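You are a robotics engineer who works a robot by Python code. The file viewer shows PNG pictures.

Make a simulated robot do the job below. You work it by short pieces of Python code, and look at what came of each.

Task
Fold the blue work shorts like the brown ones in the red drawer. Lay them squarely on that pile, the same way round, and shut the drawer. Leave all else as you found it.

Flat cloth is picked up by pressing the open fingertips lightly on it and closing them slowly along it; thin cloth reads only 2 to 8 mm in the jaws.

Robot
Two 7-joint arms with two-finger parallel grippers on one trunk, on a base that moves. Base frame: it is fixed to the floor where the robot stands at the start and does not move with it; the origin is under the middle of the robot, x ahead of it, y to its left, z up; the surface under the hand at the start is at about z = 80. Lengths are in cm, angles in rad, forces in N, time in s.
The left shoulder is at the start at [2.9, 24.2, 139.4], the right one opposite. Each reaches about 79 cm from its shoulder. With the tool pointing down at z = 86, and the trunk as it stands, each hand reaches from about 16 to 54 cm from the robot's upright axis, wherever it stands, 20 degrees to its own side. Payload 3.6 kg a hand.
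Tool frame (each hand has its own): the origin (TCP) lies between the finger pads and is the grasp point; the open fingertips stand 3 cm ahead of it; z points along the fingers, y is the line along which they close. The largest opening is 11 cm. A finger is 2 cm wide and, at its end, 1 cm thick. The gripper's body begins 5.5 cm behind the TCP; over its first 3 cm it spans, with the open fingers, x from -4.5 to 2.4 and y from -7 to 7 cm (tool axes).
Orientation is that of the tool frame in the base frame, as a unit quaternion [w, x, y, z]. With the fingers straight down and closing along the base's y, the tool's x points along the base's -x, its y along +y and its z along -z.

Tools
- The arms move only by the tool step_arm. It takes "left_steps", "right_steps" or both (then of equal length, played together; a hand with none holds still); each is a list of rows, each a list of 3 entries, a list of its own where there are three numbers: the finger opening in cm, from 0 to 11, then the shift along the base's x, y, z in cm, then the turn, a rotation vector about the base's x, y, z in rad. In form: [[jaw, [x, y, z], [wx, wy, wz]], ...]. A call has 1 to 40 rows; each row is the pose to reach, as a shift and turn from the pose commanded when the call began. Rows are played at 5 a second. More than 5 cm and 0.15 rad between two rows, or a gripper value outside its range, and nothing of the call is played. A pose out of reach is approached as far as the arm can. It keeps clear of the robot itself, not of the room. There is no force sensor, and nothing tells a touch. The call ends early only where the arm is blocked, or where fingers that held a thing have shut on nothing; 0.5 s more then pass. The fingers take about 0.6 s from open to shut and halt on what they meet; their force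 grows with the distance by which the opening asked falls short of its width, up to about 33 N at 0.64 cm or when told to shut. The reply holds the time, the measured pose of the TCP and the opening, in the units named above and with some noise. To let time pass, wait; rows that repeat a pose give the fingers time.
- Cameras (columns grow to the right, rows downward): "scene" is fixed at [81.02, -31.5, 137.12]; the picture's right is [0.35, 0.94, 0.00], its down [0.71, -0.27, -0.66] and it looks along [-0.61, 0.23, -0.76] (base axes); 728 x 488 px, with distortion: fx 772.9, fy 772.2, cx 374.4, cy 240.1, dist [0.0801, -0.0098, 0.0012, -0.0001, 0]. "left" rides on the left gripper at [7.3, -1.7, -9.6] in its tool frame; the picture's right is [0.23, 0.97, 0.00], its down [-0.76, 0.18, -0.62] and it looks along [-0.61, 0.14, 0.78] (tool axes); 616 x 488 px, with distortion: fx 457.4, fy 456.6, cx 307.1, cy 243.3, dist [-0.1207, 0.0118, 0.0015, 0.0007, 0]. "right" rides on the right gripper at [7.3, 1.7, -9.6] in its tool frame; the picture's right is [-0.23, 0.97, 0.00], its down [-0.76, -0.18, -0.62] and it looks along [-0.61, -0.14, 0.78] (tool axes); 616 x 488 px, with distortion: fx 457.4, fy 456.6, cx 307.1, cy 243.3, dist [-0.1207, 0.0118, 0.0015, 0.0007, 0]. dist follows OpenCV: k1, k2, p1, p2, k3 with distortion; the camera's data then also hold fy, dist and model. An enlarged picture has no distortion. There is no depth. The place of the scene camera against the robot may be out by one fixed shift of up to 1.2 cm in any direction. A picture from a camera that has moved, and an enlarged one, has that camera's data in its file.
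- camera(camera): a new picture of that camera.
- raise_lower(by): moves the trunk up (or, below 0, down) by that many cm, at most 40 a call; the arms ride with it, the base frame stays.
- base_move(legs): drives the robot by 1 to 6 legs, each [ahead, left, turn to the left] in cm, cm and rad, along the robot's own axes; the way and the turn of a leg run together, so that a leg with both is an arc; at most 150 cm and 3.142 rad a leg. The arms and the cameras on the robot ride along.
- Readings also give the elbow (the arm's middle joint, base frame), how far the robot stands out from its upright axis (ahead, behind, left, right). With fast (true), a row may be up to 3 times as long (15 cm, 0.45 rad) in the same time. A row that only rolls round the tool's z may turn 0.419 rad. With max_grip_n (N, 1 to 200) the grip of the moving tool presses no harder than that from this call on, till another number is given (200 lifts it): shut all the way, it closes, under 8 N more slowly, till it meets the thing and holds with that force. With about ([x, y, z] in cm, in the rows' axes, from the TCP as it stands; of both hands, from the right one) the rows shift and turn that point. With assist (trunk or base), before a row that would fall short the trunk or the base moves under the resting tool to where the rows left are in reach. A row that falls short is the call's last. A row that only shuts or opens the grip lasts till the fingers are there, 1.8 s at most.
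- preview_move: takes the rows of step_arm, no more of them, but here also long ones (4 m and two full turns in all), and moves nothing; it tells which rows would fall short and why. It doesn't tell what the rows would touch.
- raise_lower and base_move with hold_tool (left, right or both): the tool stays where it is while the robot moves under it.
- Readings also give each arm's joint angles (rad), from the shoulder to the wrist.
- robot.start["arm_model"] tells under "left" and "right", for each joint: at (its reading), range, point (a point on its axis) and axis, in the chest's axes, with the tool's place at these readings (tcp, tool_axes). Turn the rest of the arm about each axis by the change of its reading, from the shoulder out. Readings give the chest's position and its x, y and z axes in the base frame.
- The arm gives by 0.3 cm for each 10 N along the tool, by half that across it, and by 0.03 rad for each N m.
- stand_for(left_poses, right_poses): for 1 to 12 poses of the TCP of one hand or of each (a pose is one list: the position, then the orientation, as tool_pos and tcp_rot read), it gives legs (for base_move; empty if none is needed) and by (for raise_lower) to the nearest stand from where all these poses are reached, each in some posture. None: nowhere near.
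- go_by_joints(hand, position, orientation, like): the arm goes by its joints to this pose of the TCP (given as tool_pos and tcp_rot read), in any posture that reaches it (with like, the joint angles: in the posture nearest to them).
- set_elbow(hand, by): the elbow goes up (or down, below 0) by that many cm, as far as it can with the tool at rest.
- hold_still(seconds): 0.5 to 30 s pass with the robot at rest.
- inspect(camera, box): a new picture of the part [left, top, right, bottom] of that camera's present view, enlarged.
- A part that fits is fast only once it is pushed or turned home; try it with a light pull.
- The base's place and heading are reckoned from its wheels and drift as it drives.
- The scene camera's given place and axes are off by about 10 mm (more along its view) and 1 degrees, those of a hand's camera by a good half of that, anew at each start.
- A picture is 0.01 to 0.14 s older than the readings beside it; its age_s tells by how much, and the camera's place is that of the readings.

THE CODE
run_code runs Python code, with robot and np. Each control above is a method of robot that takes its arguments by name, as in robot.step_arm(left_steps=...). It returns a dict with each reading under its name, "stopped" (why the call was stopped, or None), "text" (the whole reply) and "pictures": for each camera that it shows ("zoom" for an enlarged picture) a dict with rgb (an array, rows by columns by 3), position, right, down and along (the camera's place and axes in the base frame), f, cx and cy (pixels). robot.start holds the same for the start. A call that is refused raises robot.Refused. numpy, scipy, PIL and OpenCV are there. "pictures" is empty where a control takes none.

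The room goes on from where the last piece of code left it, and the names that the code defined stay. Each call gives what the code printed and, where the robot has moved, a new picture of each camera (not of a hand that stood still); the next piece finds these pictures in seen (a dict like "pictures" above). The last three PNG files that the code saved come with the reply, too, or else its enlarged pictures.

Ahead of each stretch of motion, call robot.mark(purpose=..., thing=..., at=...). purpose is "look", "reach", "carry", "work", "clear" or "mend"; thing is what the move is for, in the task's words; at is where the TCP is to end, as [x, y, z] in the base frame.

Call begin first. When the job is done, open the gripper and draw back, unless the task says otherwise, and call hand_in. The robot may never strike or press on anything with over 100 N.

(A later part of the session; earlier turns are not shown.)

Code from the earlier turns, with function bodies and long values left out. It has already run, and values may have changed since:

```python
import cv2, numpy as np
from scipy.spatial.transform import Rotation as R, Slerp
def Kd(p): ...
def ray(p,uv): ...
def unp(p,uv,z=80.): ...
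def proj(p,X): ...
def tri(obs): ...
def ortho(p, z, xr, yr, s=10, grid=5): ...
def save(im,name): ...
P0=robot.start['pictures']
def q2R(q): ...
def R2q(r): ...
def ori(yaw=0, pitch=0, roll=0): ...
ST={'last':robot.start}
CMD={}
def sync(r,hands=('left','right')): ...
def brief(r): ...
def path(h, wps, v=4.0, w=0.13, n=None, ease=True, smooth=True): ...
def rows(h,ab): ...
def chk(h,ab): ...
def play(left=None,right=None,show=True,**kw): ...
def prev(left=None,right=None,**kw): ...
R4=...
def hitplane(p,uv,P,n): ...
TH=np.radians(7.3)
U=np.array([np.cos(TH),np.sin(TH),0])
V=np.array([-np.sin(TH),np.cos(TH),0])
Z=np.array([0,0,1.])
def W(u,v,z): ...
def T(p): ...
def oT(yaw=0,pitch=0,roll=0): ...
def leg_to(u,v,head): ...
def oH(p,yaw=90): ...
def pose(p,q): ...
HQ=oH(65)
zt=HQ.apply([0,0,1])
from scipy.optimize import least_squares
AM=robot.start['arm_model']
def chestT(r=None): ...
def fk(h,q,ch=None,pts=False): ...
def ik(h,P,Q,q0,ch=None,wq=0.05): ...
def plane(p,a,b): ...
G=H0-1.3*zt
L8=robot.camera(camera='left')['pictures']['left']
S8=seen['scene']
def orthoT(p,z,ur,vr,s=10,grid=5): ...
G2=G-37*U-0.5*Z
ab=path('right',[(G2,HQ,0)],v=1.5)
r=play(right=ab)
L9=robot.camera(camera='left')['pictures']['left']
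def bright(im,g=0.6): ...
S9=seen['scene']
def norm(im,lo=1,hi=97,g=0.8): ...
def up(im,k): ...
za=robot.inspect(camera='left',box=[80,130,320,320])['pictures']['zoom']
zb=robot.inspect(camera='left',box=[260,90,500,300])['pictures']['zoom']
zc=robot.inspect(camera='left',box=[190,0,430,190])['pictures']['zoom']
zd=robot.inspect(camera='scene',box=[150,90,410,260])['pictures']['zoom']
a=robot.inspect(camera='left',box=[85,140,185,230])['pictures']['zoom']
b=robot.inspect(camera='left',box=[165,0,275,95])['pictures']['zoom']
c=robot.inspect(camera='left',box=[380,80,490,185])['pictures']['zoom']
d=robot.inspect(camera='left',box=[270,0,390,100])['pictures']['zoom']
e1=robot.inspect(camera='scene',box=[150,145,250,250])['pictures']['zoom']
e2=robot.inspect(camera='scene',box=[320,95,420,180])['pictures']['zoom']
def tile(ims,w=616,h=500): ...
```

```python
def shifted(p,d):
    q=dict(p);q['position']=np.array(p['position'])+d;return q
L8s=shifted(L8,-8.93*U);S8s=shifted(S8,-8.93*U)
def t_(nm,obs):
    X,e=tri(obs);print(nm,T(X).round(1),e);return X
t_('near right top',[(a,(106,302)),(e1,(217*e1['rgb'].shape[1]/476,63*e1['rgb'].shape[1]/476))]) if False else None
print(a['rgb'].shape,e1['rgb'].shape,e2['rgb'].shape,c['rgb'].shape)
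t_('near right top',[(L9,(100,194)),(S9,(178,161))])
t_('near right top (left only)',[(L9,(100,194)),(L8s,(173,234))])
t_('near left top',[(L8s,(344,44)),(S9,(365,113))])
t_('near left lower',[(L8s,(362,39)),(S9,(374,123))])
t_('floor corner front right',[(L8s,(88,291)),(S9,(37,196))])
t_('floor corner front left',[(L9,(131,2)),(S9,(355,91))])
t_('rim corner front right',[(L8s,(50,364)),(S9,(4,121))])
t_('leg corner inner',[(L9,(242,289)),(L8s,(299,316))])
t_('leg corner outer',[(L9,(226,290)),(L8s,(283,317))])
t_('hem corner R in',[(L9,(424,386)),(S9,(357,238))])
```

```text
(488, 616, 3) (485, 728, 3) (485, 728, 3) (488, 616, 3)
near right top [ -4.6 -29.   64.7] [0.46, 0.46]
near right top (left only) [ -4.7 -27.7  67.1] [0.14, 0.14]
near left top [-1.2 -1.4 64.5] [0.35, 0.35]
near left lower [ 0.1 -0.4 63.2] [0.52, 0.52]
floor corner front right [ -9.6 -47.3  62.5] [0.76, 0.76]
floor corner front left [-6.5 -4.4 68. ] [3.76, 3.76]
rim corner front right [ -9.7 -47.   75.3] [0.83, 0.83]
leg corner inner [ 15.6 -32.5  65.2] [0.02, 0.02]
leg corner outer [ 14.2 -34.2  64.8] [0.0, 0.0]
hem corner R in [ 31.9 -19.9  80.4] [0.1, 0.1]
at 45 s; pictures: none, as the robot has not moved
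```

```python
PILE37=T(np.vstack([unp(L8s,[(344,44)],64.7),unp(L9,[(100,194),(276,255),(315,262),(334,271),(466,166)],64.7),unp(L9,[(242,289),(226,290)],64.3)]))
print(PILE37.round(1))
def chest_at(u,v,hd,fw=8.1,z=111.5,pitch=12.6):
    Rz=R.from_euler('z',hd+np.degrees(TH),degrees=True)
    return W(u,v,0)+Rz.apply([fw,0,z]),(Rz*R.from_euler('y',pitch,degrees=True)).as_matrix()
def segd(a,b,c,d):
    s=np.linspace(0,1,15)[:,None];A=a+(b-a)*s;B=c+(d-c)*s
    return np.min(np.linalg.norm(A[:,None]-B[None],axis=2))
def armsd(pl,PL,pr,PR):
    A=[pl[1],pl[3],pl[5],PL];B=[pr[1],pr[3],pr[5],PR]
    return min(segd(A[i],A[i+1],B[j],B[j+1]) for i in range(3) for j in range(3))
def both(stand,Lp,Lq,Rp,Rq,ql=None,qr=None):
    ch=chest_at(*stand)
    ql,el=ik('left',Lp,Lq,np.array([1.4,0.3,-1.2,1.0,1.6,-2.0,1.8]) if ql is None else ql,ch)
    qr,er=ik('right',Rp,Rq,np.array([0.8,0.4,-1.0,1.8,1.6,2.0,1.8]) if qr is None else qr,ch)
    PL,_,pl=fk('left',ql,ch,True);PR,_,pr=fk('right',qr,ch,True)
    print(stand,'L',ql.round(2),round(el,1),'elb',T(pl[3]).round(0),'reach',round(np.linalg.norm(pl[5]-pl[1]),1),'| R',qr.round(2),round(er,1),'elb',T(pr[3]).round(0),'| gap',round(armsd(pl,PL,pr,PR),1))
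    return ql,qr
for s1,s2 in [((5,14,-40),(5,-14,-40)),((5,12,-35),(5,-16,-35)),((5,16,-40),(5,-12,-40))]:
    ql,qr=both(s1,W(73,-4,83),oT(0,15),W(37.5,5,83),oT(0,0))
    ql,qr=both(s1,W(73,-9,93),oT(0,15),W(37.5,-9,100),oT(0,0),ql,qr)
    ql,qr=both(s2,W(73,-43,84),oT(0,20,15),W(37.5,-52,84),oT(0,0,15),ql,qr)
```

```text
[[ -1.1  -1.   64.7]
 [ -4.9 -29.5  64.7]
 [ 16.3 -25.5  64.7]
 [ 20.9 -23.7  64.7]
 [ 23.7 -23.5  64.7]
 [ 26.2  -3.3  64.7]
 [ 16.  -33.3  64.3]
 [ 14.3 -34.7  64.3]]
(5, 14, -40) L [ 1.34  0.64 -1.12  1.33  1.54 -1.9   1.89] 0.0 elb [ 58.  23. 101.] reach 50.9 | R [ 0.97 -0.29 -1.29  1.68  2.61  2.84  2.81] 0.0 elb [ 20. -15.  90.] | gap 20.5
(5, 14, -40) L [ 1.56  0.5  -1.13  1.18  1.73 -2.13  1.99] 0.0 elb [ 58.  18. 106.] reach 53.1 | R [ 1.29 -0.03 -1.03  1.85  2.84  2.84  2.68] 9.0 elb [ 21. -26.  97.] | gap 27.0
(5, -14, -40) L [ 1.61 -0.08 -1.37  0.19  1.43 -1.77  1.62] 0.4 elb [ 48. -26. 106.] reach 60.3 | R [ 0.97  0.21 -0.65  1.65  2.84  2.83  2.1 ] 0.0 elb [ 11. -57.  90.] | gap 28.0
(5, 12, -35) L [ 1.36  0.54 -1.14  1.27  1.52 -1.89  1.84] 0.0 elb [ 56.  22. 100.] reach 51.8 | R [ 0.99 -0.25 -1.3   1.73  2.64  2.84  2.92] 0.0 elb [ 23. -17.  90.] | gap 20.1
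(5, 12, -35) L [ 1.58  0.39 -1.13  1.12  1.7  -2.11  1.93] 0.0 elb [ 57.  17. 106.] reach 54.0 | R [ 1.25  0.03 -1.03  1.96  2.84  2.84  2.79] 9.9 elb [ 23. -28.  96.] | gap 26.8
(5, -16, -35) L [ 1.6  -0.15 -1.35  0.19  1.4  -1.75  1.59] 1.0 elb [ 47. -25. 106.] reach 60.3 | R [ 0.88  0.29 -0.61  1.79  2.84  2.84  2.18] 0.5 elb [ 12. -59.  89.] | gap 27.8
(5, 16, -40) L [ 1.36  0.57 -1.13  1.25  1.52 -1.89  1.88] 0.0 elb [ 57.  23. 101.] reach 52.1 | R [ 0.99 -0.24 -1.27  1.72  2.63  2.84  2.79] 0.0 elb [ 20. -15.  90.] | gap 21.5
(5, 16, -40) L [ 1.58  0.42 -1.12  1.08  1.69 -2.11  1.95] 0.0 elb [ 57.  17. 106.] reach 54.5 | R [ 1.29  0.01 -1.    1.85  2.84  2.84  2.63] 9.0 elb [ 20. -25.  97.] | gap 26.8
(5, -12, -40) L [ 1.6  -0.1  -1.33  0.19  1.39 -1.75  1.63] 1.7 elb [ 48. -24. 106.] reach 60.3 | R [ 0.98  0.23 -0.63  1.61  2.84  2.82  2.05] 0.0 elb [ 11. -56.  90.] | gap 28.2
at 45 s; pictures: none, as the robot has not moved
```

```python
GS=W(19.3,-22.8,70.15)
robot.mark(purpose='work',thing='red drawer',at=GS.round(1).tolist())
ab=path('right',[(GS-3*U,HQ,0)],v=3.2)+[(GS-1.7*U,HQ,0),(GS-0.7*U,HQ,0),(GS,HQ,0)]
r=play(right=ab,show=False);print(T(r['right_tool_pos']).round(2),r['right_opening'])
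robot.mark(purpose='clear',thing='red drawer handle',at=(GS-7*zt).round(1).tolist())
ab=[(GS,HQ,4.5),(GS-1.5*zt,HQ,4.5),(GS-4.5*zt,HQ,4.5),(GS-7*zt,HQ,5)]
r=play(right=ab)
```

```text
[ 18.89 -22.77  70.24] 1.19
t 49.7 stopped: None
  left [3.05, 0.39, 97.96] [-0.001, 0.505, 0.863, -0.002] open 10.99 q [1.761, 0.295, -1.344, 1.808, 2.398, -2.239, 1.124] elb [-5.08, 27.51, 110.69]
  right [15.71, -20.99, 73.22] [-0.406, 0.633, -0.557, 0.354] open 4.97 q [0.129, 0.169, -0.269, 1.85, 2.615, 0.756, 1.894] elb [-27.8, -35.21, 79.98]
  base [-41.41, -8.52, 0.134] chest [-33.36, -7.09, 111.46] travel [-22.8, 53.5] out [59.0, 31.0, 36.0, 34.0]
at 50 s; pictures: scene, right
```

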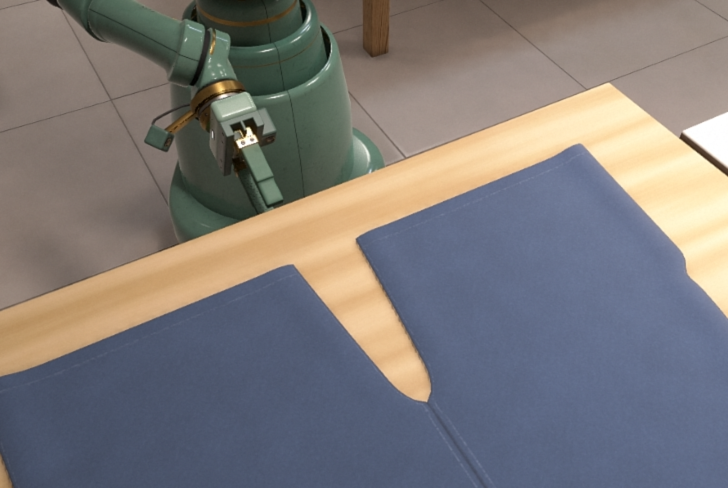

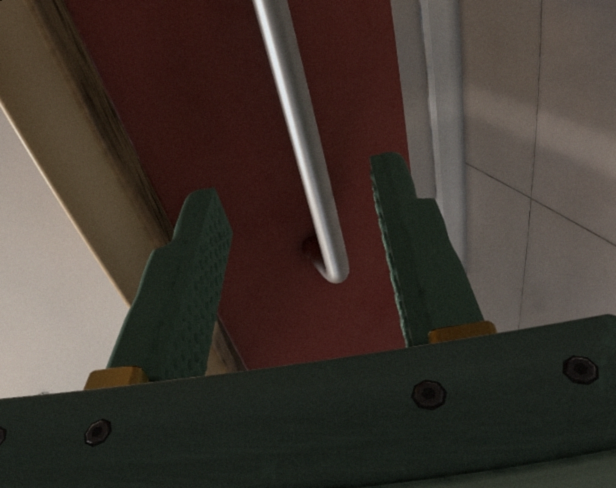

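```python
def standR(s): return R.from_euler('z',s[2]+np.degrees(TH),degrees=True),W(s[0],s[1],0)
def here():
    x,y,h=ST['last']['robot x, y, heading'];return R.from_euler('z',h),np.array([x,y,0.])
def tohere(s,p,q):
    Rs,ts=standR(s);Rh,th_=here();M=Rh*Rs.inv();return M.apply(p-ts)+th_,M*q
def sf(s,Ls,Rs):
    a={}
    if Ls:a['left_poses']=[pose(*tohere(s,p,q)) for p,q in Ls]
    if Rs:a['right_poses']=[pose(*tohere(s,p,q)) for p,q in Rs]
    r=robot.stand_for(**a);return r['text'].replace('\n',' ')
for s in [(5,14,-40),(5,18,-40),(5,14,-30),(3,14,-30),(5,8,-30)]:
    print(s,'A',sf(s,[(W(73,-4,83),oT(0,15))],[(W(37.5,5,83),oT(0,0))]),"| A'",sf(s,[(W(73,-9,92),oT(0,15))],[(W(37.5,-9,99),oT(0,10))]))
for s in [(5,-14,-40),(5,-18,-40),(5,-18,-30),(5,-22,-30),(5,-25,-20)]:
    print(s,'C',sf(s,[(W(73,-43,84),oT(0,25,15))],[(W(37.5,-52,84),oT(0,0,15))]))
```

```text
(5, 14, -40) A legs: [[0.0, 15.0, 0.0], [0.0, 0.0, -0.262]] by: 0.0 | A' legs: [[7.5, 0.0, 0.0]] by: 0.0
(5, 18, -40) A legs: [[0.0, 0.0, -0.262]] by: 0.0 | A' legs: [[7.5, 0.0, 0.0]] by: 0.0
(5, 14, -30) A legs: [[0.0, -7.5, 0.0]] by: -20.0 | A' legs: [[7.5, 0.0, 0.0]] by: -10.0
(3, 14, -30) A legs: [] by: -20.0 | A' legs: [[7.5, 0.0, 0.0]] by: -10.0
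(5, 8, -30) A legs: [[-7.5, 7.5, 0.0], [0.0, 0.0, -0.262]] by: -10.0 | A' legs: [[0.0, 0.0, -0.262]] by: 0.0
(5, -14, -40) C legs: [[7.5, 0.0, 0.0]] by: -10.0
(5, -18, -40) C legs: [] by: -20.0
(5, -18, -30) C legs: [[15.0, 0.0, 0.0]] by: 0.0
(5, -22, -30) C legs: [[7.5, 0.0, 0.0]] by: -10.0
(5, -25, -20) C legs: [[7.5, 0.0, 0.0], [0.0, 0.0, -0.262]] by: 0.0
at 50 s; pictures: scene
```

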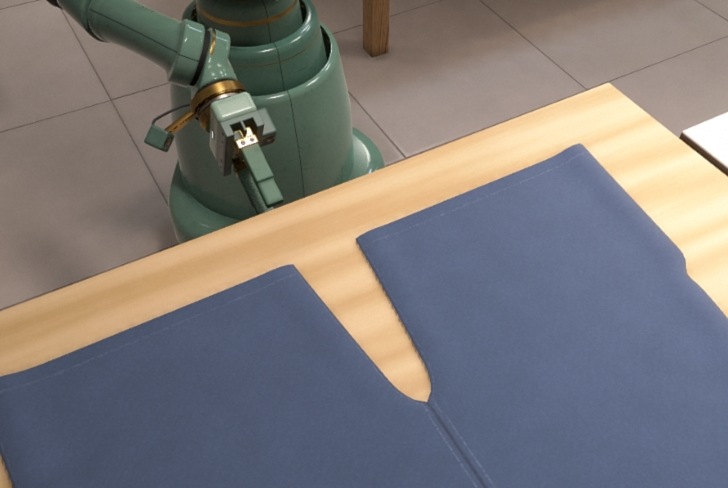

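```python
def pv(s,Ls,Rs,pre=True):
    out=[]
    n=max(len(Ls or []),len(Rs or []))
    a={}
    if Ls: a['left_steps']=rows('left',[(*tohere(s,p,q),5) for p,q in Ls])
    if Rs: a['right_steps']=rows('right',[(*tohere(s,p,q),5) for p,q in Rs])
    return robot.preview_move(**a)['text'].replace('\n',' || ')
def foldseq(D,pl=20,pr=0,ul=72,ur=38,hl=9,hr=17,roll=15,vc=-23.2,wl=20.5,wr=29.5):
    # poses relative to stand 1; those after the ride are shifted back by D
    L=[(W(ul,vc+wl,93),oT(0,pl)),(W(ul,vc+wl,83),oT(0,pl)),(W(ul,vc+D/2,83+hl),oT(0,pl)),(W(ul,vc-wl+D,84),oT(0,pl,roll))]
    Rr=[(W(ur,vc+wr,93),oT(0,pr)),(W(ur,vc+wr,83),oT(0,pr)),(W(ur,vc+D/2,83+hr),oT(0,pr)),(W(ur,vc-wr+D,84),oT(0,pr,roll))]
    return L,Rr
for s,D in [((5,14,-40),28),((5,11,-40),28),((5,11,-35),28),((5,8,-35),28),((5,8,-30),28)]:
    for pr in (0,20):
        L,Rr=foldseq(D,25,pr)
        print(s,D,pr,pv(s,L,Rr),'\n')
```

```text
(5, 14, -40) 28 0 right hand would fall short: row 1, 3, 4 (row 1: joint 5, 6 at its end (1 is at the shoulder); short by 9.6 cm and 0.279 rad; another posture of the arm reaches the last pose; with assist the robot looks for a place from which the rows are in reach) 

(5, 14, -40) 28 20 right hand would fall short: row 1, 2, 3 (row 1: the arm would meet the robot's body; short by 8.4 cm and 0.244 rad; another posture of the arm reaches the last pose; with assist the robot looks for a place from which the rows are in reach) 

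(5, 11, -40) 28 0 right hand would fall short: row 1, 2, 3, 4 (row 1: joint 5, 6 at its end (1 is at the shoulder); short by 10.3 cm and 0.279 rad; another posture of the arm reaches the last pose; with assist the robot looks for a place from which the rows are in reach) 

(5, 11, -40) 28 20 right hand would fall short: row 1, 2, 3 (row 1: the arm would meet the robot's body; short by 11.6 cm and 0.314 rad; another posture of the arm reaches the last pose; with assist the robot looks for a place from which the rows are in reach) 

(5, 11, -35) 28 0 right hand would fall short: row 1, 2, 3, 4 (row 1: joint 5, 6 at its end (1 is at the shoulder); short by 10.4 cm and 0.314 rad; another posture of the arm reaches the last pose; with assist the robot looks for a place from which the rows are in reach) 

(5, 11, -35) 28 20 right hand would fall short: row 1, 2, 3, 4 (row 1: the arm would meet the robot's body; short by 9.9 cm and 0.279 rad; another posture of the arm reaches the last pose; with assist the robot looks for a place from which the rows are in reach) 

(5, 8, -35) 28 0 right hand would fall short: row 1, 2, 3, 4 (row 1: joint 5, 6 at its end (1 is at the shoulder); short by 10.7 cm and 0.314 rad; another posture of the arm reaches the last pose; with assist the robot looks for a place from which the rows are in reach) 

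(5, 8, -35) 28 20 right hand would fall short: row 1, 2, 3 (row 1: the arm would meet the robot's body; short by 12.5 cm and 0.332 rad; another posture of the arm reaches the last pose; with assist the robot looks for a place from which the rows are in reach) 

(5, 8, -30) 28 0 right hand would fall short: row 1, 2, 3, 4 (row 1: joint 5, 6, 7 at its end (1 is at the shoulder); short by 11.0 cm and 0.332 rad; another posture of the arm reaches the last pose; with assist the robot looks for a place from which the rows are in reach) 

(5, 8, -30) 28 20 right hand would fall short: row 1, 2, 3, 4 (row 1: the arm would meet the robot's body; short by 10.7 cm and 0.314 rad; another posture of the arm reaches the last pose; with assist the robot looks for a place from which the rows are in reach)
at 50 s; pictures: scene
```

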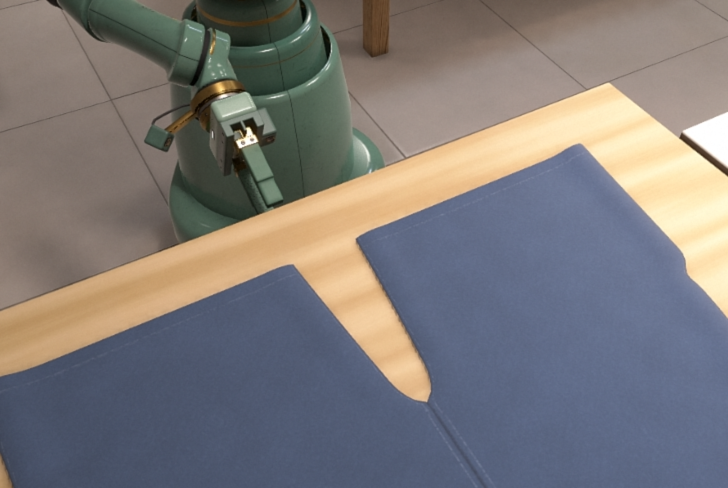

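```python
rng=np.random.default_rng(0)
def ikm(h,P,Q,q0,ch,wq=0.02,wm=0.6):
    lo,hi=np.array(AM[h]['range']).T;q0=np.clip(q0,lo+.03,hi-.03)
    def f(q):
        p,o=fk(h,q,ch);m=np.minimum(q-lo,hi-q)
        return np.r_[p-P,30*(o*Q.inv()).as_rotvec(),wq*(q-q0),wm*np.maximum(0,0.5-m)]
    s=least_squares(f,q0,bounds=(lo+.01,hi-.01),max_nfev=60);m=np.minimum(s.x-lo,hi-s.x)
    return s.x,np.linalg.norm(s.fun[:6]),m.min()
def sols(h,P,Q,ch,n=25):
    lo,hi=np.array(AM[h]['range']).T;out=[]
    for i in range(n):
        q,e,m=ikm(h,P,Q,lo+(hi-lo)*rng.random(7),ch)
        if e<0.3 and not any(np.abs(q-o[0]).max()<0.6 for o in out): out.append((q,m))
    return sorted(out,key=lambda a:-a[1])
s=(5,14,-40);ch=chest_at(*s)
L,Rr=foldseq(28,25,0)
for q,m in sols('right',*Rr[1],ch):
    print('---')
    for P,Q in Rr:
        q,e,m=ikm('right',P,Q,q,ch);print(q.round(2),round(e,1),round(m,2),T(fk('right',q,ch,True)[2][3]).round(0))
```

```text
---
[ 1.83 -0.3  -1.57  1.68  2.21 -1.89  1.89] 0.0 0.11 [ 27. -20. 112.]
[ 1.37 -0.28 -1.57  1.64  1.9  -2.11  1.92] 0.0 0.12 [ 25. -19.  99.]
[ 1.99  0.13 -1.52  1.81  2.42 -1.96  1.63] 0.0 0.44 [ 20. -32. 117.]
[ 1.5   0.5  -1.44  1.61  2.1  -1.77  0.93] 0.0 0.76 [ 10. -38. 103.]
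---
[ 1.83 -0.3  -1.57  1.68 -2.14  1.89 -2.47] 0.0 0.11 [ 27. -20. 112.]
[ 1.55 -0.29 -1.7   1.64 -2.39  1.85 -2.48] 0.0 0.11 [ 26. -20. 104.]
[ 2.28  0.11 -1.8   1.81 -1.58  1.56 -2.71] 0.0 0.29 [ 18. -29. 125.]
[ 1.97  0.43 -2.09  1.72 -1.57  1.14 -2.99] 2.6 0.01 [ 13. -38. 115.]
---
[ 1.24 -0.38 -1.25  1.67  2.85  2.85  2.96] 2.5 0.01 [ 25. -16.  97.]
[ 0.95 -0.34 -1.29  1.64  2.56  2.85  2.78] 0.0 0.01 [ 21. -14.  90.]
[ 1.31 -0.04 -1.02  1.82  2.85  2.85  2.66] 8.4 0.01 [ 21. -26.  98.]
[ 0.97  0.2  -0.63  1.61  2.79  2.85  2.04] 0.0 0.01 [ 12. -29.  90.]
at 50 s; pictures: none, as the robot has not moved
```

```python
S1=(4.5,15.5,-39);ch=chest_at(*S1)
Lpre=(W(72,-3,94),oT(0,25));Rpre=(W(38,6,94),oT(0,0))
pl_,ql_=tohere(S1,*Lpre);pr_,qr_=tohere(S1,*Rpre);print(T(pl_).round(1),T(pr_).round(1))
q1,e,m=ikm('right',pr_,qr_,np.array([1.83,-0.3,-1.57,1.68,2.21,-1.89,1.89]),chestT());print(q1.round(2),e,m)
q0=np.array(ST['last']['right_joint angles'])
for s_ in np.linspace(0,1,11):
    P,Q,pp=fk('right',q0+(q1-q0)*s_,pts=True);print(T(P).round(0),T(Q.apply([0,0,1])).round(2),T(pp[3]).round(0))
abL=path('left',[(pl_,ql_,7.)]);r=prev(left=abL)
```

```text
[21.8 25.3 94. ] [-10.2  10.7  94. ]
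[ 1.88 -0.22 -1.57  1.72  2.25 -1.87  1.86] 0.004342282965507177 0.18070721105524698
[ 13. -23.  73.] [ 0.91  0.   -0.42] [-32. -31.  80.]
[ 18. -14.  84.] [ 0.98  0.21 -0.07] [-27. -30.  80.]
[18. -5. 96.] [0.86 0.42 0.27] [-22. -28.  82.]
[ 14.   3. 106.] [0.59 0.62 0.52] [-17. -27.  84.]
[  6.  10. 113.] [0.2  0.77 0.61] [-12. -25.  87.]
[ -3.  15. 115.] [-0.21  0.83  0.51] [ -9. -24.  90.]
[-12.  18. 113.] [-0.54  0.81  0.23] [ -6. -22.  94.]
[-17.  18. 108.] [-0.7   0.69 -0.17] [ -4. -21.  99.]
[-19.  17. 102.] [-0.65  0.5  -0.58] [ -2. -20. 104.]
[-16.  14.  96.] [-0.39  0.25 -0.88] [ -2. -18. 109.]
[-10.  11.  94.] [-0.  0. -1.] [ -2. -17. 114.]
L (18, np.float64(1.85), 0.111)
every row is in reach
at 50 s; pictures: scene
```

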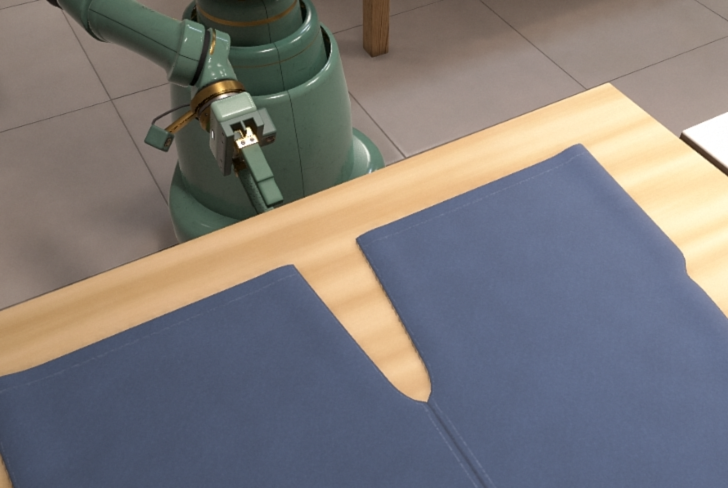

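```python
def jpath(h,q0,q1,n=11,pr=True):
    out=[]
    for s_ in np.linspace(0,1,n):
        P,Q,pp=fk(h,q0+(q1-q0)*s_,pts=True);out.append(T(P))
        if pr: print(T(P).round(0),T(Q.apply([0,0,1])).round(2),T(pp[3]).round(0))
    return np.array(out)
best=[]
for tg in [W(4,-22,80),W(2,-14,84),W(0,-22,84),W(4,-16,80)]:
  for o in [oT(39,0),oT(60,30),oT(60,50),oT(45,35)]:
    for qs in ([1.2,0.6,-1.4,1.7,2.2,-1.5,1.5],[0.8,1.0,-1.0,1.8,2.0,-1.2,1.5]):
        q1,e,m=ikm('right',tg,o,np.array(qs),chestT())
        if e<0.2 and q1[5]<-0.5:
            P=jpath('right',q0,q1,pr=False);best.append((np.linalg.norm(np.diff(P,axis=0),axis=1).sum(),P[:,0].max(),tg,o,q1))
best.sort(key=lambda a:a[0])
for b in best[:6]: print(round(b[0],1),round(b[1],1),T(b[2]),T(b[3].apply([0,0,1])).round(2),b[4].round(2))
jpath('right',q0,best[0][4]);
```

```text
38.7 15.8 [  4. -22.  80.] [ 0.38  0.66 -0.64] [ 0.66  1.14 -0.92  2.09  1.46 -0.67 -0.19]
43.2 16.3 [  4. -22.  80.] [ 0.38  0.66 -0.64] [ 0.94  1.2  -1.25  2.09  1.42 -0.52 -0.15]
43.7 15.6 [-2.92913281e-16 -2.20000000e+01  8.40000000e+01] [ 0.38  0.66 -0.64] [ 0.7   1.3  -0.96  2.3   1.35 -0.62  0.  ]
45.3 16.0 [  4. -16.  80.] [ 0.38  0.66 -0.64] [ 0.77  0.99 -1.04  2.13  1.19 -0.75  0.13]
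46.7 16.0 [-2.92913281e-16 -2.20000000e+01  8.40000000e+01] [ 0.38  0.66 -0.64] [ 0.89  1.33 -1.18  2.3   1.32 -0.56  0.03]
49.2 16.3 [  4. -16.  80.] [ 0.38  0.66 -0.64] [ 0.98  1.04 -1.3   2.13  1.11 -0.62  0.23]
[ 13. -23.  73.] [ 0.91  0.   -0.42] [-32. -31.  80.]
[ 15. -23.  78.] [ 0.97  0.05 -0.23] [-30. -34.  81.]
[ 16. -21.  83.] [ 0.99  0.15 -0.05] [-29. -37.  82.]
[ 16. -19.  87.] [0.95 0.3  0.08] [-27. -40.  83.]
[ 14. -17.  89.] [0.88 0.46 0.15] [-26. -42.  84.]
[ 13. -15.  90.] [0.77 0.62 0.14] [-25. -45.  86.]
[ 11. -14.  89.] [0.66 0.75 0.05] [-24. -47.  88.]
[  8. -14.  88.] [ 0.56  0.83 -0.09] [-24. -49.  90.]
[  7. -15.  85.] [ 0.47  0.84 -0.27] [-23. -51.  93.]
[  5. -18.  82.] [ 0.41  0.79 -0.46] [-23. -53.  95.]
[  4. -22.  80.] [ 0.38  0.66 -0.64] [-24. -54.  98.]
at 50 s; pictures: none, as the robot has not moved
```

```python
qLpre,e,m=ikm('left',pl_,ql_,np.array(ST['last']['left_joint angles']),chestT());print(qLpre.round(2),e,m)
PLp,_,ppL=fk('left',qLpre,pts=True);print(T(ppL[3]).round(0),T(ppL[5]).round(0))
best=[]
for tg in [W(4,-22,82),W(2,-14,84),W(0,-22,88),W(4,-12,90),W(8,-22,90),W(4,-30,88),W(-2,-10,90),W(4,-6,88)]:
  for o in [oT(39,0),oT(39,20),oT(60,30),oT(45,45)]:
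    for qs in ([1.5,0.2,-1.4,1.7,2.2,-1.7,1.3],[0.8,0.3,-0.8,1.8,1.2,-1.5,0.5],[0.5,0.1,-0.3,1.8,0.3,-1.5,0.]):
        q1,e,m=ikm('right',tg,o,np.array(qs),chestT(),wq=0.1)
        if e<0.2 and q1[5]<-0.3:
            P=[];E=[];gap=99
            for s_ in np.linspace(0,1,11):
                p,Q,pp=fk('right',q0+(q1-q0)*s_,pts=True);P.append(T(p));E.append(T(pp[3]));gap=min(gap,armsd(ppL,PLp,pp,p))
            P=np.array(P);E=np.array(E)
            if E[:,1].min()>-46: best.append((np.linalg.norm(np.diff(P,axis=0),axis=1).sum()+np.linalg.norm(tg-pr_),P[:,0].max(),gap,E[:,1].min(),tg,o,q1))
best.sort(key=lambda a:a[0])
for b in best[:8]: print(np.round(b[:4],1),T(b[4]).round(0),T(b[5].apply([0,0,1])).round(2),b[6].round(2))
```

```text
[ 1.85  0.69 -1.65  1.51  1.75 -1.82  2.09] 0.0005541278109117574 0.9094914693294336
[ -6.  39. 112.] [ 16.  20. 111.]
[ 80.   15.1  27.5 -31.4] [ 4. -6. 88.] [ 0.5   0.5  -0.71] [ 0.46  0.09 -0.49  2.28  1.03 -2.03  0.62]
[ 80.7  14.6  33.5 -34.6] [  2. -14.  84.] [ 0.5   0.5  -0.71] [ 0.24  0.28 -0.28  2.36  1.11 -1.82  0.38]
[ 81.3  14.9  33.4 -45. ] [  2. -14.  84.] [ 0.5   0.5  -0.71] [ 0.45  0.67 -0.61  2.36  1.04 -1.48  0.63]
[ 81.5  14.8  39.7 -41. ] [  4. -22.  82.] [ 0.5   0.5  -0.71] [ 0.19  0.48 -0.1   2.26  1.29 -1.61  0.17]
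[ 82.5  15.5  27.3 -37.2] [ 4. -6. 88.] [ 0.5   0.5  -0.71] [ 0.7   0.4  -0.77  2.28  1.06 -1.78  0.87]
[ 84.5  15.3  30.  -35.5] [  4. -12.  90.] [ 0.5   0.5  -0.71] [ 0.52  0.31 -0.4   2.37  1.27 -2.02  0.7 ]
[ 85.2  15.6  29.7 -43.4] [  4. -12.  90.] [ 0.5   0.5  -0.71] [ 0.71  0.62 -0.66  2.37  1.23 -1.7   0.84]
[ 86.   16.2  36.2 -44.5] [  8. -22.  90.] [ 0.5   0.5  -0.71] [ 0.52  0.62 -0.2   2.23  1.49 -1.75  0.44]
at 50 s; pictures: none, as the robot has not moved
```

```python
b=best[4]
robot.mark(purpose='reach',thing='blue work shorts, left hip',at=pl_.round(1).tolist())
r=play(left=path('left',[(pl_,ql_,7.)]),show=False)
robot.mark(purpose='reach',thing='blue work shorts, left hem',at=pr_.round(1).tolist())
r=robot.go_by_joints(hand='right',position=b[4].tolist(),orientation=R2q(b[5]),like=b[6].tolist());sync(r);CMD['right'][2]=5.;brief(r)
abR=path('right',[(pr_,qr_,7.)]);r=prev(right=abR)
L,Rr=foldseq(30,25,0)
print(pv(S1,L,Rr))
```

```text
t 57.6 stopped: None
  left [18.25, 27.9, 94.03] [0.199, -0.388, 0.896, 0.086] open 7.1 q [1.709, 0.689, -1.435, 1.517, 1.71, -1.97, 2.122] elb [-11.4, 38.0, 109.21]
  right [4.8, -5.47, 88.03] [0.343, -0.409, 0.828, 0.17] open 4.97 q [0.916, 0.562, -1.002, 2.283, 1.052, -1.595, 1.018] elb [-7.6, -42.71, 90.71]
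  base [-41.41, -8.52, 0.134] chest [-33.35, -7.06, 111.41] travel [-22.8, 53.5] out [68.0, 31.0, 49.0, 46.0]
R (8, np.float64(3.19), 0.111)
every row is in reach
every row is in reach
at 58 s; pictures: scene, right, left
```

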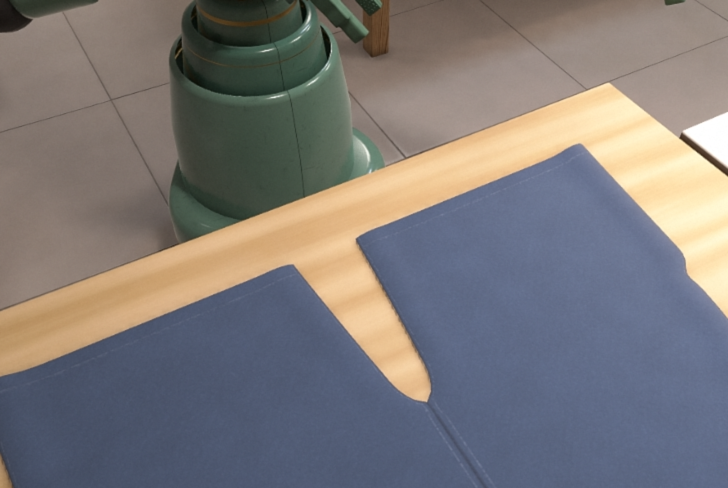

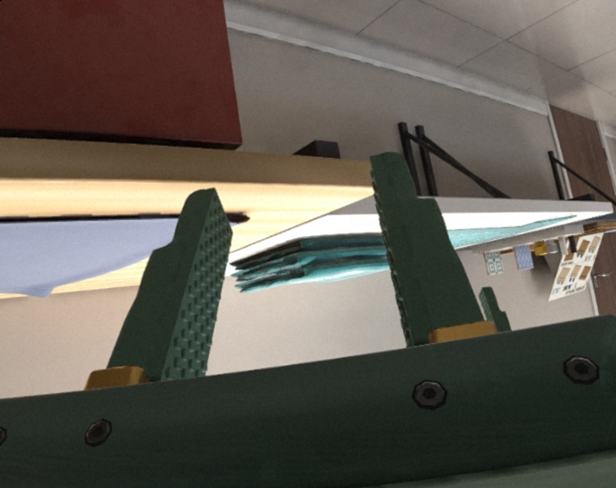

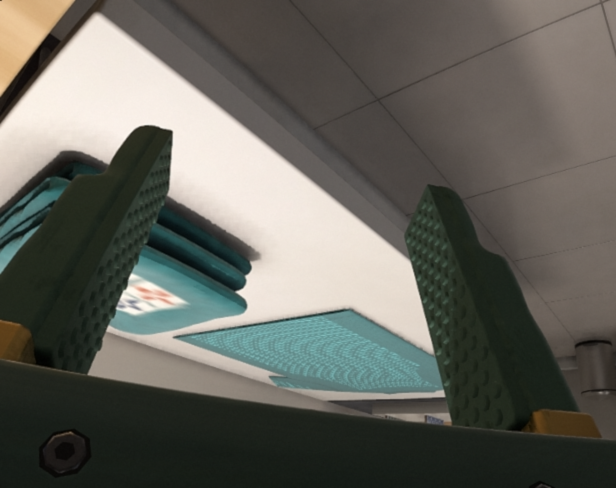

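```python
robot.mark(purpose='reach',thing='blue work shorts, left hem',at=Rpre[0].round(1).tolist())
r=play(right=abR)
print('elbows',T(r['left_elbow']).round(0),T(r['right_elbow']).round(0))
if r['right_elbow'][2]>92 and not r['stopped']:
    lg=leg_to(S1[0],S1[1],TH+np.radians(S1[2]));print(lg)
    x,y,h=r['robot x, y, heading'];p=np.array([x,y]);tr=[]
    for i in range(20):
        a_=h+lg[2]*(i+.5)/20;p=p+np.array([[np.cos(a_),-np.sin(a_)],[np.sin(a_),np.cos(a_)]])@np.array(lg[:2])/20;tr.append(T([*p,0])[:2])
    print(np.round(tr[3::4],1))
    r=robot.base_move(legs=[lg]);sync(r);brief(r)
    print(T(r['left_tool_pos']).round(1),T(r['right_tool_pos']).round(1))
```

```text
t 59.6 stopped: None
  left [18.26, 27.9, 94.0] [0.2, -0.387, 0.896, 0.086] open 7.1 q [1.707, 0.688, -1.435, 1.515, 1.709, -1.969, 2.121] elb [-11.4, 38.0, 109.3]
  right [-11.54, 9.4, 93.93] [-0.001, -0.394, 0.919, -0.005] open 6.89 q [1.634, -0.25, -1.403, 1.716, 2.267, -2.269, 2.082] elb [-0.7, -16.49, 106.89]
  base [-41.41, -8.52, 0.134] chest [-33.38, -7.04, 111.51] travel [-22.8, 53.5] out [68.0, 31.0, 49.0, 31.0]
elbows [ -6.  39. 109.] [ -3. -16. 107.]
[38.60669976330374, 33.7269232517072, -0.6872693728822025]
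[[-34.    3.1]
 [-25.1   8.1]
 [-15.6  11.9]
 [ -5.7  14.4]
 [  4.5  15.5]]
t 65.6 stopped: None
  left [72.04, 5.16, 94.05] [0.217, -0.061, 0.974, 0.013] open 7.1 q [1.707, 0.688, -1.435, 1.515, 1.709, -1.969, 2.121] elb [55.59, 31.79, 109.29]
  right [37.25, 9.84, 94.02] [-0.001, -0.059, 0.998, -0.003] open 6.89 q [1.634, -0.244, -1.401, 1.721, 2.265, -2.267, 2.08] elb [29.1, -17.1, 106.91]
  base [3.41, 15.45, -0.557] chest [9.94, 11.12, 111.51] travel [-22.8, 53.5] out [68.0, 31.0, 49.0, 31.0]
[72.1 -4.  94. ] [38.2  5.  94. ]
at 66 s; pictures: scene, right, left
```

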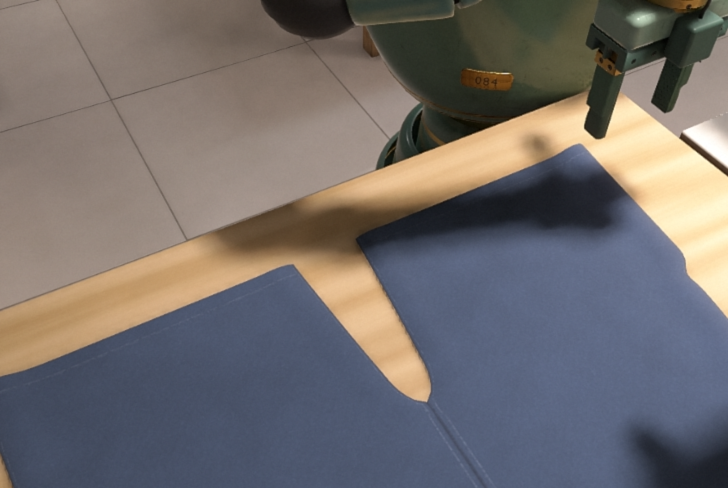

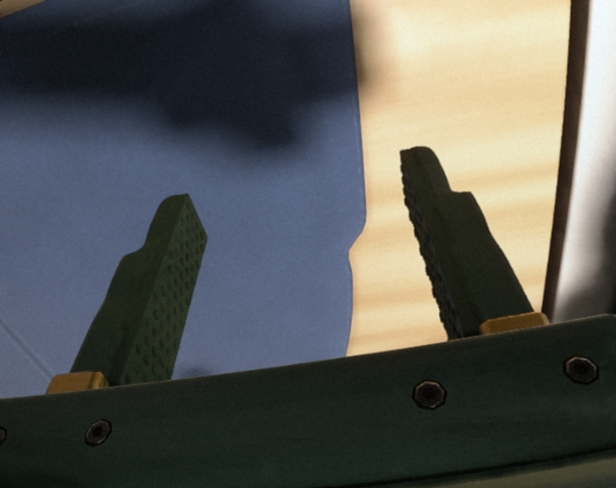

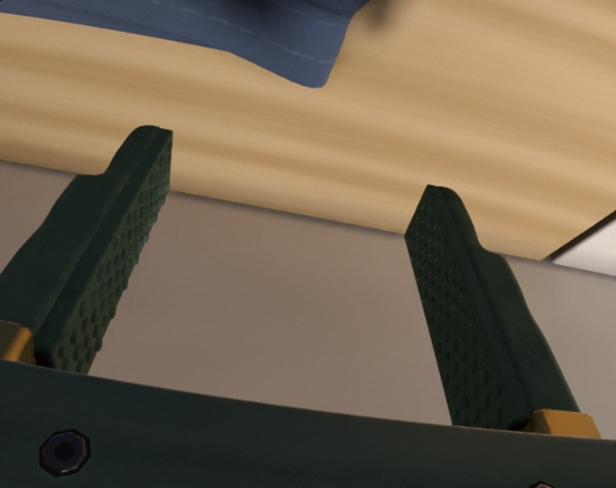

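```python
RA=seen['right'];LA=seen['left'];SA=seen['scene']
t_('notch',[(RA,(349,254)),(SA,(689,277))])
t_('notch',[(RA,(349,254)),(P0['left'],(378,280))])
t_('notch',[(SA,(689,277)),(P0['left'],(378,280))])
def mosaic(ps,z,ur,vr,s=12):
    ims=[orthoT(p,z,ur,vr,s) for p in ps];return np.hstack(ims)
save(mosaic([RA,LA,SA],80,(22,100),(-28,22),s=10),'m.png')
save(mosaic([P0['left'],R4],80,(22,100),(-58,15),s=9),'m2.png')
print(T(unp(RA,[(349,2),(359,110),(366,220),(349,254),(347,355),(570,2),(545,310)],80)).round(1))
print(T(unp(LA,[(368,2),(352,17),(324,86),(228,51),(2,14)],80)).round(1))
```

```text
notch [50.5  4.9 80.4] [0.14, 0.14]
notch [46.   5.2 85.7] [0.04, 0.04]
notch [50.5  6.2 80.2] [0.81, 0.81]
[[35.3  7.7 80. ]
 [40.9  7.1 80. ]
 [48.2  6.3 80. ]
 [50.8  4.7 80. ]
 [61.5  2.6 80. ]
 [37.4 18.4 80. ]
 [59.9 18.6 80. ]]
[[ 74.4  -2.   80. ]
 [ 75.4  -2.5  80. ]
 [ 80.2  -2.8  80. ]
 [ 79.2  -8.4  80. ]
 [ 79.4 -21.   80. ]]
at 66 s; pictures: m.png, m2.png
```

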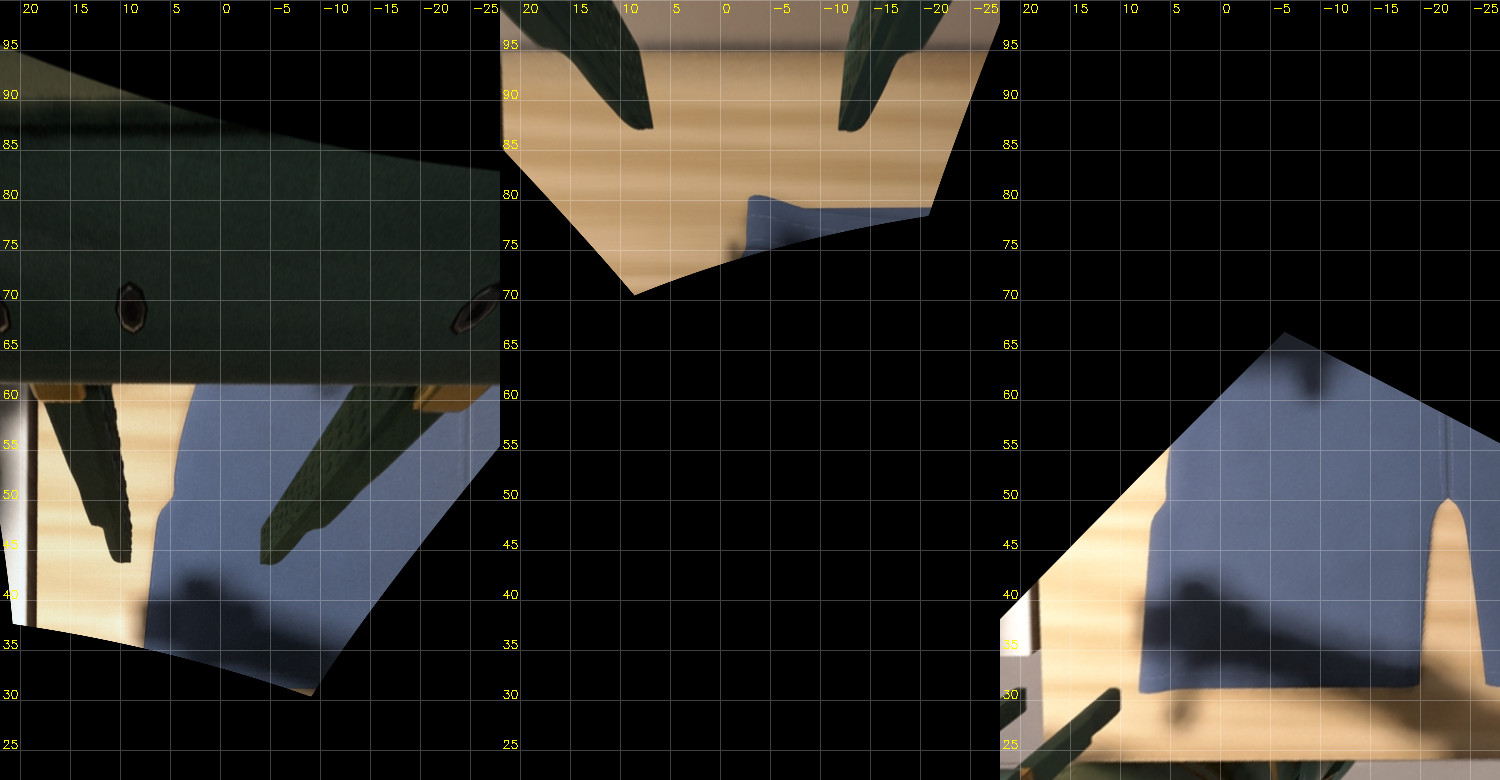

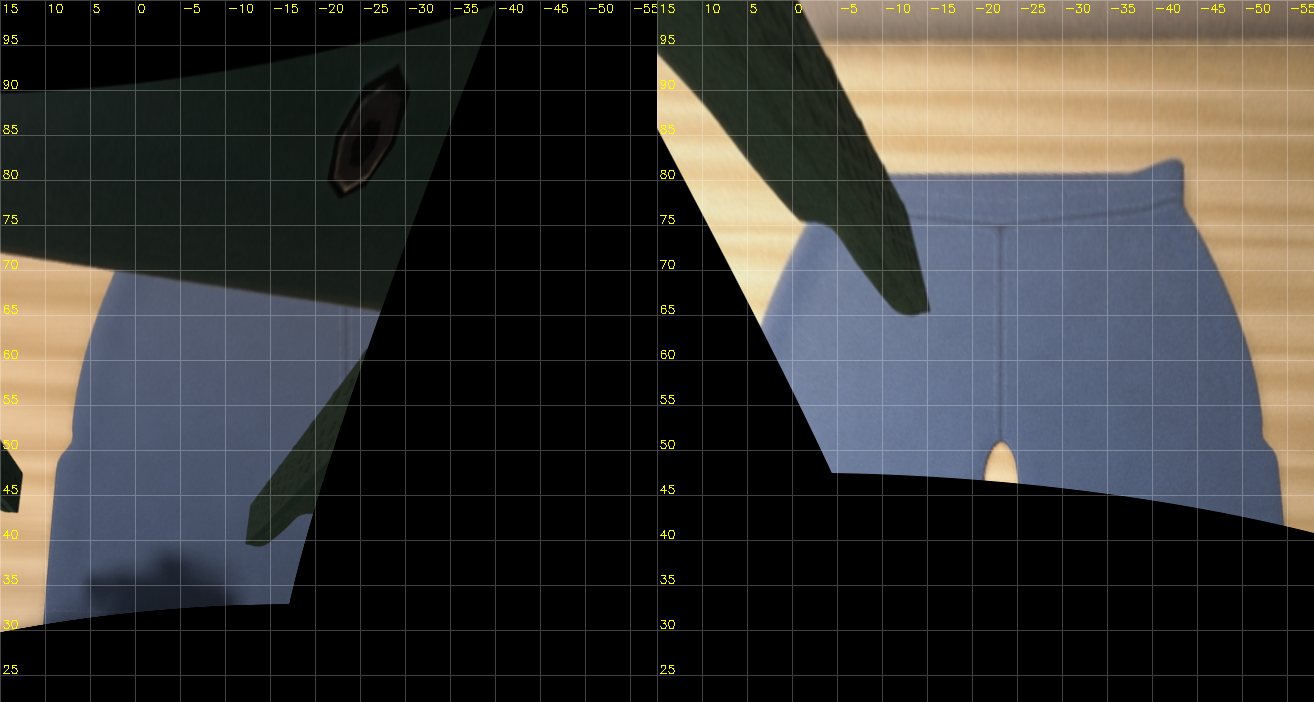

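```python
def tcp_for(tip,q): return np.array(tip)-3*q.apply([0,0,1])
def duo(wl,wr,**k):
    n=max(len(path('left',wl,**k)),len(path('right',wr,**k)));k=dict(k);k['n']=n
    return path('left',wl,**k),path('right',wr,**k)
QL=oT(0,25);QR=oT(0,0)
pL=tcp_for(W(71.5,-2.8,81.9),QL);pR=tcp_for(W(36.5,5.0,81.6),QR)
abL,abR=duo([(pL,QL,5.5)],[(pR,QR,5.5)],v=3)
robot.mark(purpose='reach',thing='blue work shorts, left edge',at=pR.round(1).tolist())
r=play(left=abL,right=abR)
print(T(r['left_tool_pos']).round(2),T(pL).round(2),T(r['right_tool_pos']).round(2),T(pR).round(2))
```

```text
t 67.2 stopped: None
  left [69.98, 6.21, 84.56] [0.216, -0.062, 0.974, 0.015] open 5.4 q [1.529, 0.716, -1.48, 1.581, 1.497, -1.801, 2.147] elb [54.89, 33.1, 104.71]
  right [35.63, 9.55, 84.54] [-0.002, -0.064, 0.998, -0.001] open 5.67 q [1.367, -0.19, -1.517, 1.766, 1.976, -2.225, 2.011] elb [26.7, -17.51, 98.79]
  base [3.39, 15.44, -0.557] chest [9.96, 11.11, 111.51] travel [-22.8, 53.5] out [66.0, 31.0, 49.0, 30.0]
[70.2  -2.73 84.56] [70.23 -2.8  84.62] [36.55  4.95 84.54] [36.5  5.  84.6]
at 67 s; pictures: scene, right, left
```

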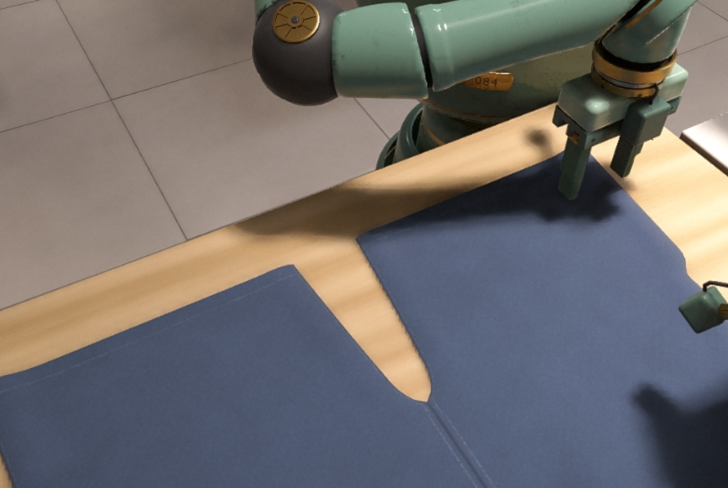

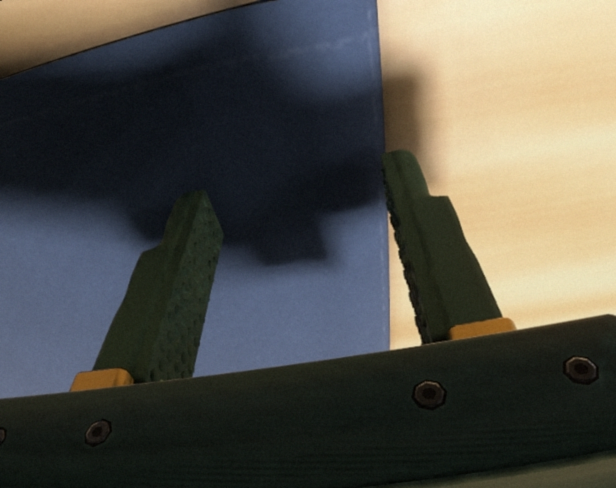

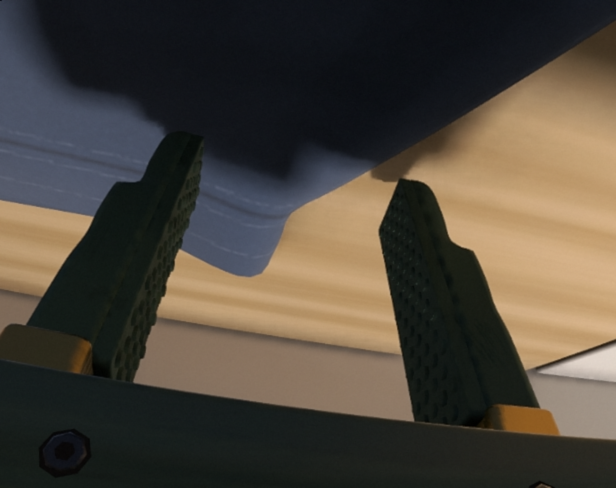

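```python
RB=seen['right'];LB=seen['left'];rB=r
def tipspx(h,p,r,w=0.9):
    P=np.array(r[h+'_tool_pos']);Q=q2R(r[h+'_tcp_rot']);o=r[h+'_opening']/2
    return proj(p,[P+Q.apply([x,y,3]) for y in(-o,o) for x in(w,-w)])
for h,p in(('left',LB),('right',RB)):
    print(h,tipspx(h,p,rB).round(0).tolist(), tipspx(h,P0[h],robot.start).round(0).tolist())
print('L edge',T(unp(LB,[(288,215),(340,187),(400,152),(500,92),(610,26)],80.2)).round(1))
print('R edge',T(unp(RB,[(377,2),(383,120),(387,240),(389,345)],80.2)).round(1))
t_('waist kink',[(LB,(288,215)),(LA,(352,17))]);t_('waist corner',[(LB,(262,273)),(LA,(324,86))])
```

```text
left [[226.0, 136.0], [219.0, 186.0], [398.0, 171.0], [380.0, 217.0]] [[133.0, 117.0], [133.0, 169.0], [478.0, 188.0], [455.0, 231.0]]
right [[215.0, 174.0], [233.0, 219.0], [393.0, 137.0], [400.0, 187.0]] [[140.0, 191.0], [162.0, 233.0], [482.0, 120.0], [483.0, 171.0]]
L edge [[76.8 -2.6 80.2]
 [74.  -1.1 80.2]
 [71.2  0.3 80.2]
 [67.7  1.9 80.2]
 [64.8  3.3 80.2]]
R edge [[32.   8.  80.2]
 [35.6  7.6 80.2]
 [40.6  7.1 80.2]
 [47.   6.5 80.2]]
waist kink [74.2 -2.9 81.7] [0.06, 0.06]
waist corner [77.6 -3.3 82.8] [0.08, 0.08]
at 67 s; pictures: none, as the robot has not moved
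```

```python
def lag(r): return {h:(T(np.array(r[h+'_tool_pos'])-CMD[h][0])).round(2).tolist() for h in('left','right')}
tL=W(71.5,-2.55,80.15);tR=W(36.5,5.3,79.85)
abL,abR=duo([(tcp_for(tL,QL),QL,5.5)],[(tcp_for(tR,QR),QR,5.5)],v=1.0)
robot.mark(purpose='reach',thing='blue work shorts, left edge',at=tcp_for(tR,QR).round(1).tolist())
r=play(left=abL,right=abR,show=False);print(lag(r),r['left_tcp_rot'],r['right_tcp_rot'])
```

```text
{'left': [-0.01, -0.08, 0.56], 'right': [-0.03, -0.05, 0.32]} [0.22, -0.063, 0.974, 0.009] [0.001, -0.064, 0.998, -0.003]
at 68 s; pictures: scene, right, left
```

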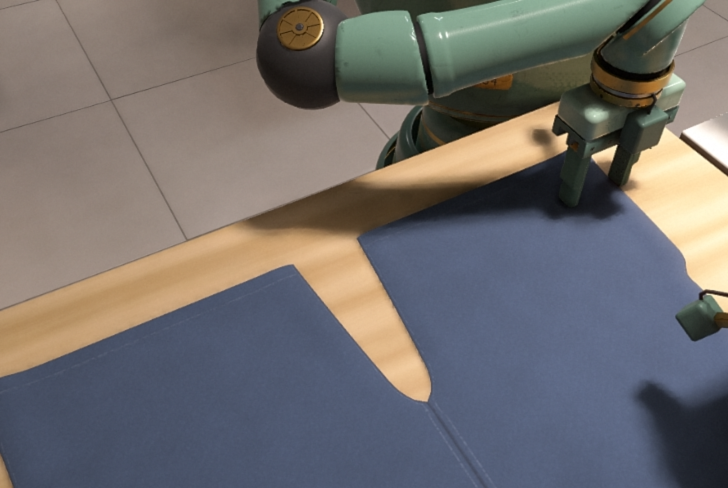

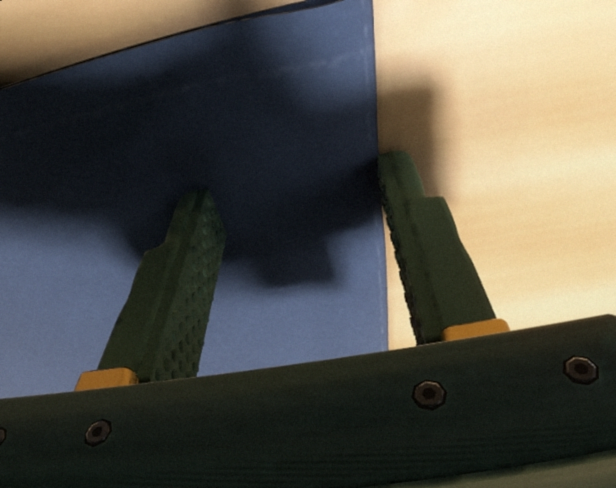

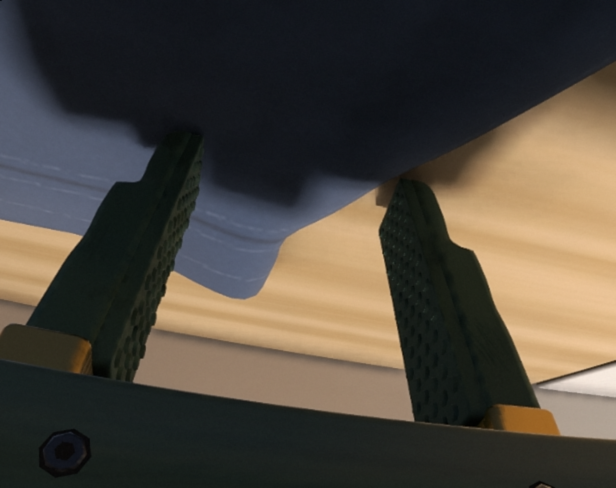

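```python
def closing(tip,q,o0,dirv,share=1.0,n=8,oend=0.6):
    # dirv: direction the TCP shifts, so that the finger on that side stays put
    out=[]
    for i in range(1,n+1):
        o=o0+(oend-o0)*i/n
        out.append((tcp_for(tip+dirv*share*(o0-o)/2,q),q,o))
    out.append((out[-1][0],q,0.));return out
QL1=oT(0,25,-1.5);QR1=oT(0,0,-1.5)
abL=closing(tL+0.28*Z,QL1,5.5,-V,0.8);abR=closing(tR+0.08*Z,QR1,5.5,-V,0.8)
robot.mark(purpose='work',thing='blue work shorts, pinch left edge',at=abR[-1][0].round(1).tolist())
r=play(left=abL,right=abR,show=False);print(lag(r),r['left_opening'],r['right_opening'])
```

```text
{'left': [-0.06, 0.05, 0.29], 'right': [-0.01, 0.11, 0.31]} 0.38 0.62
at 76 s; pictures: scene, right, left
```

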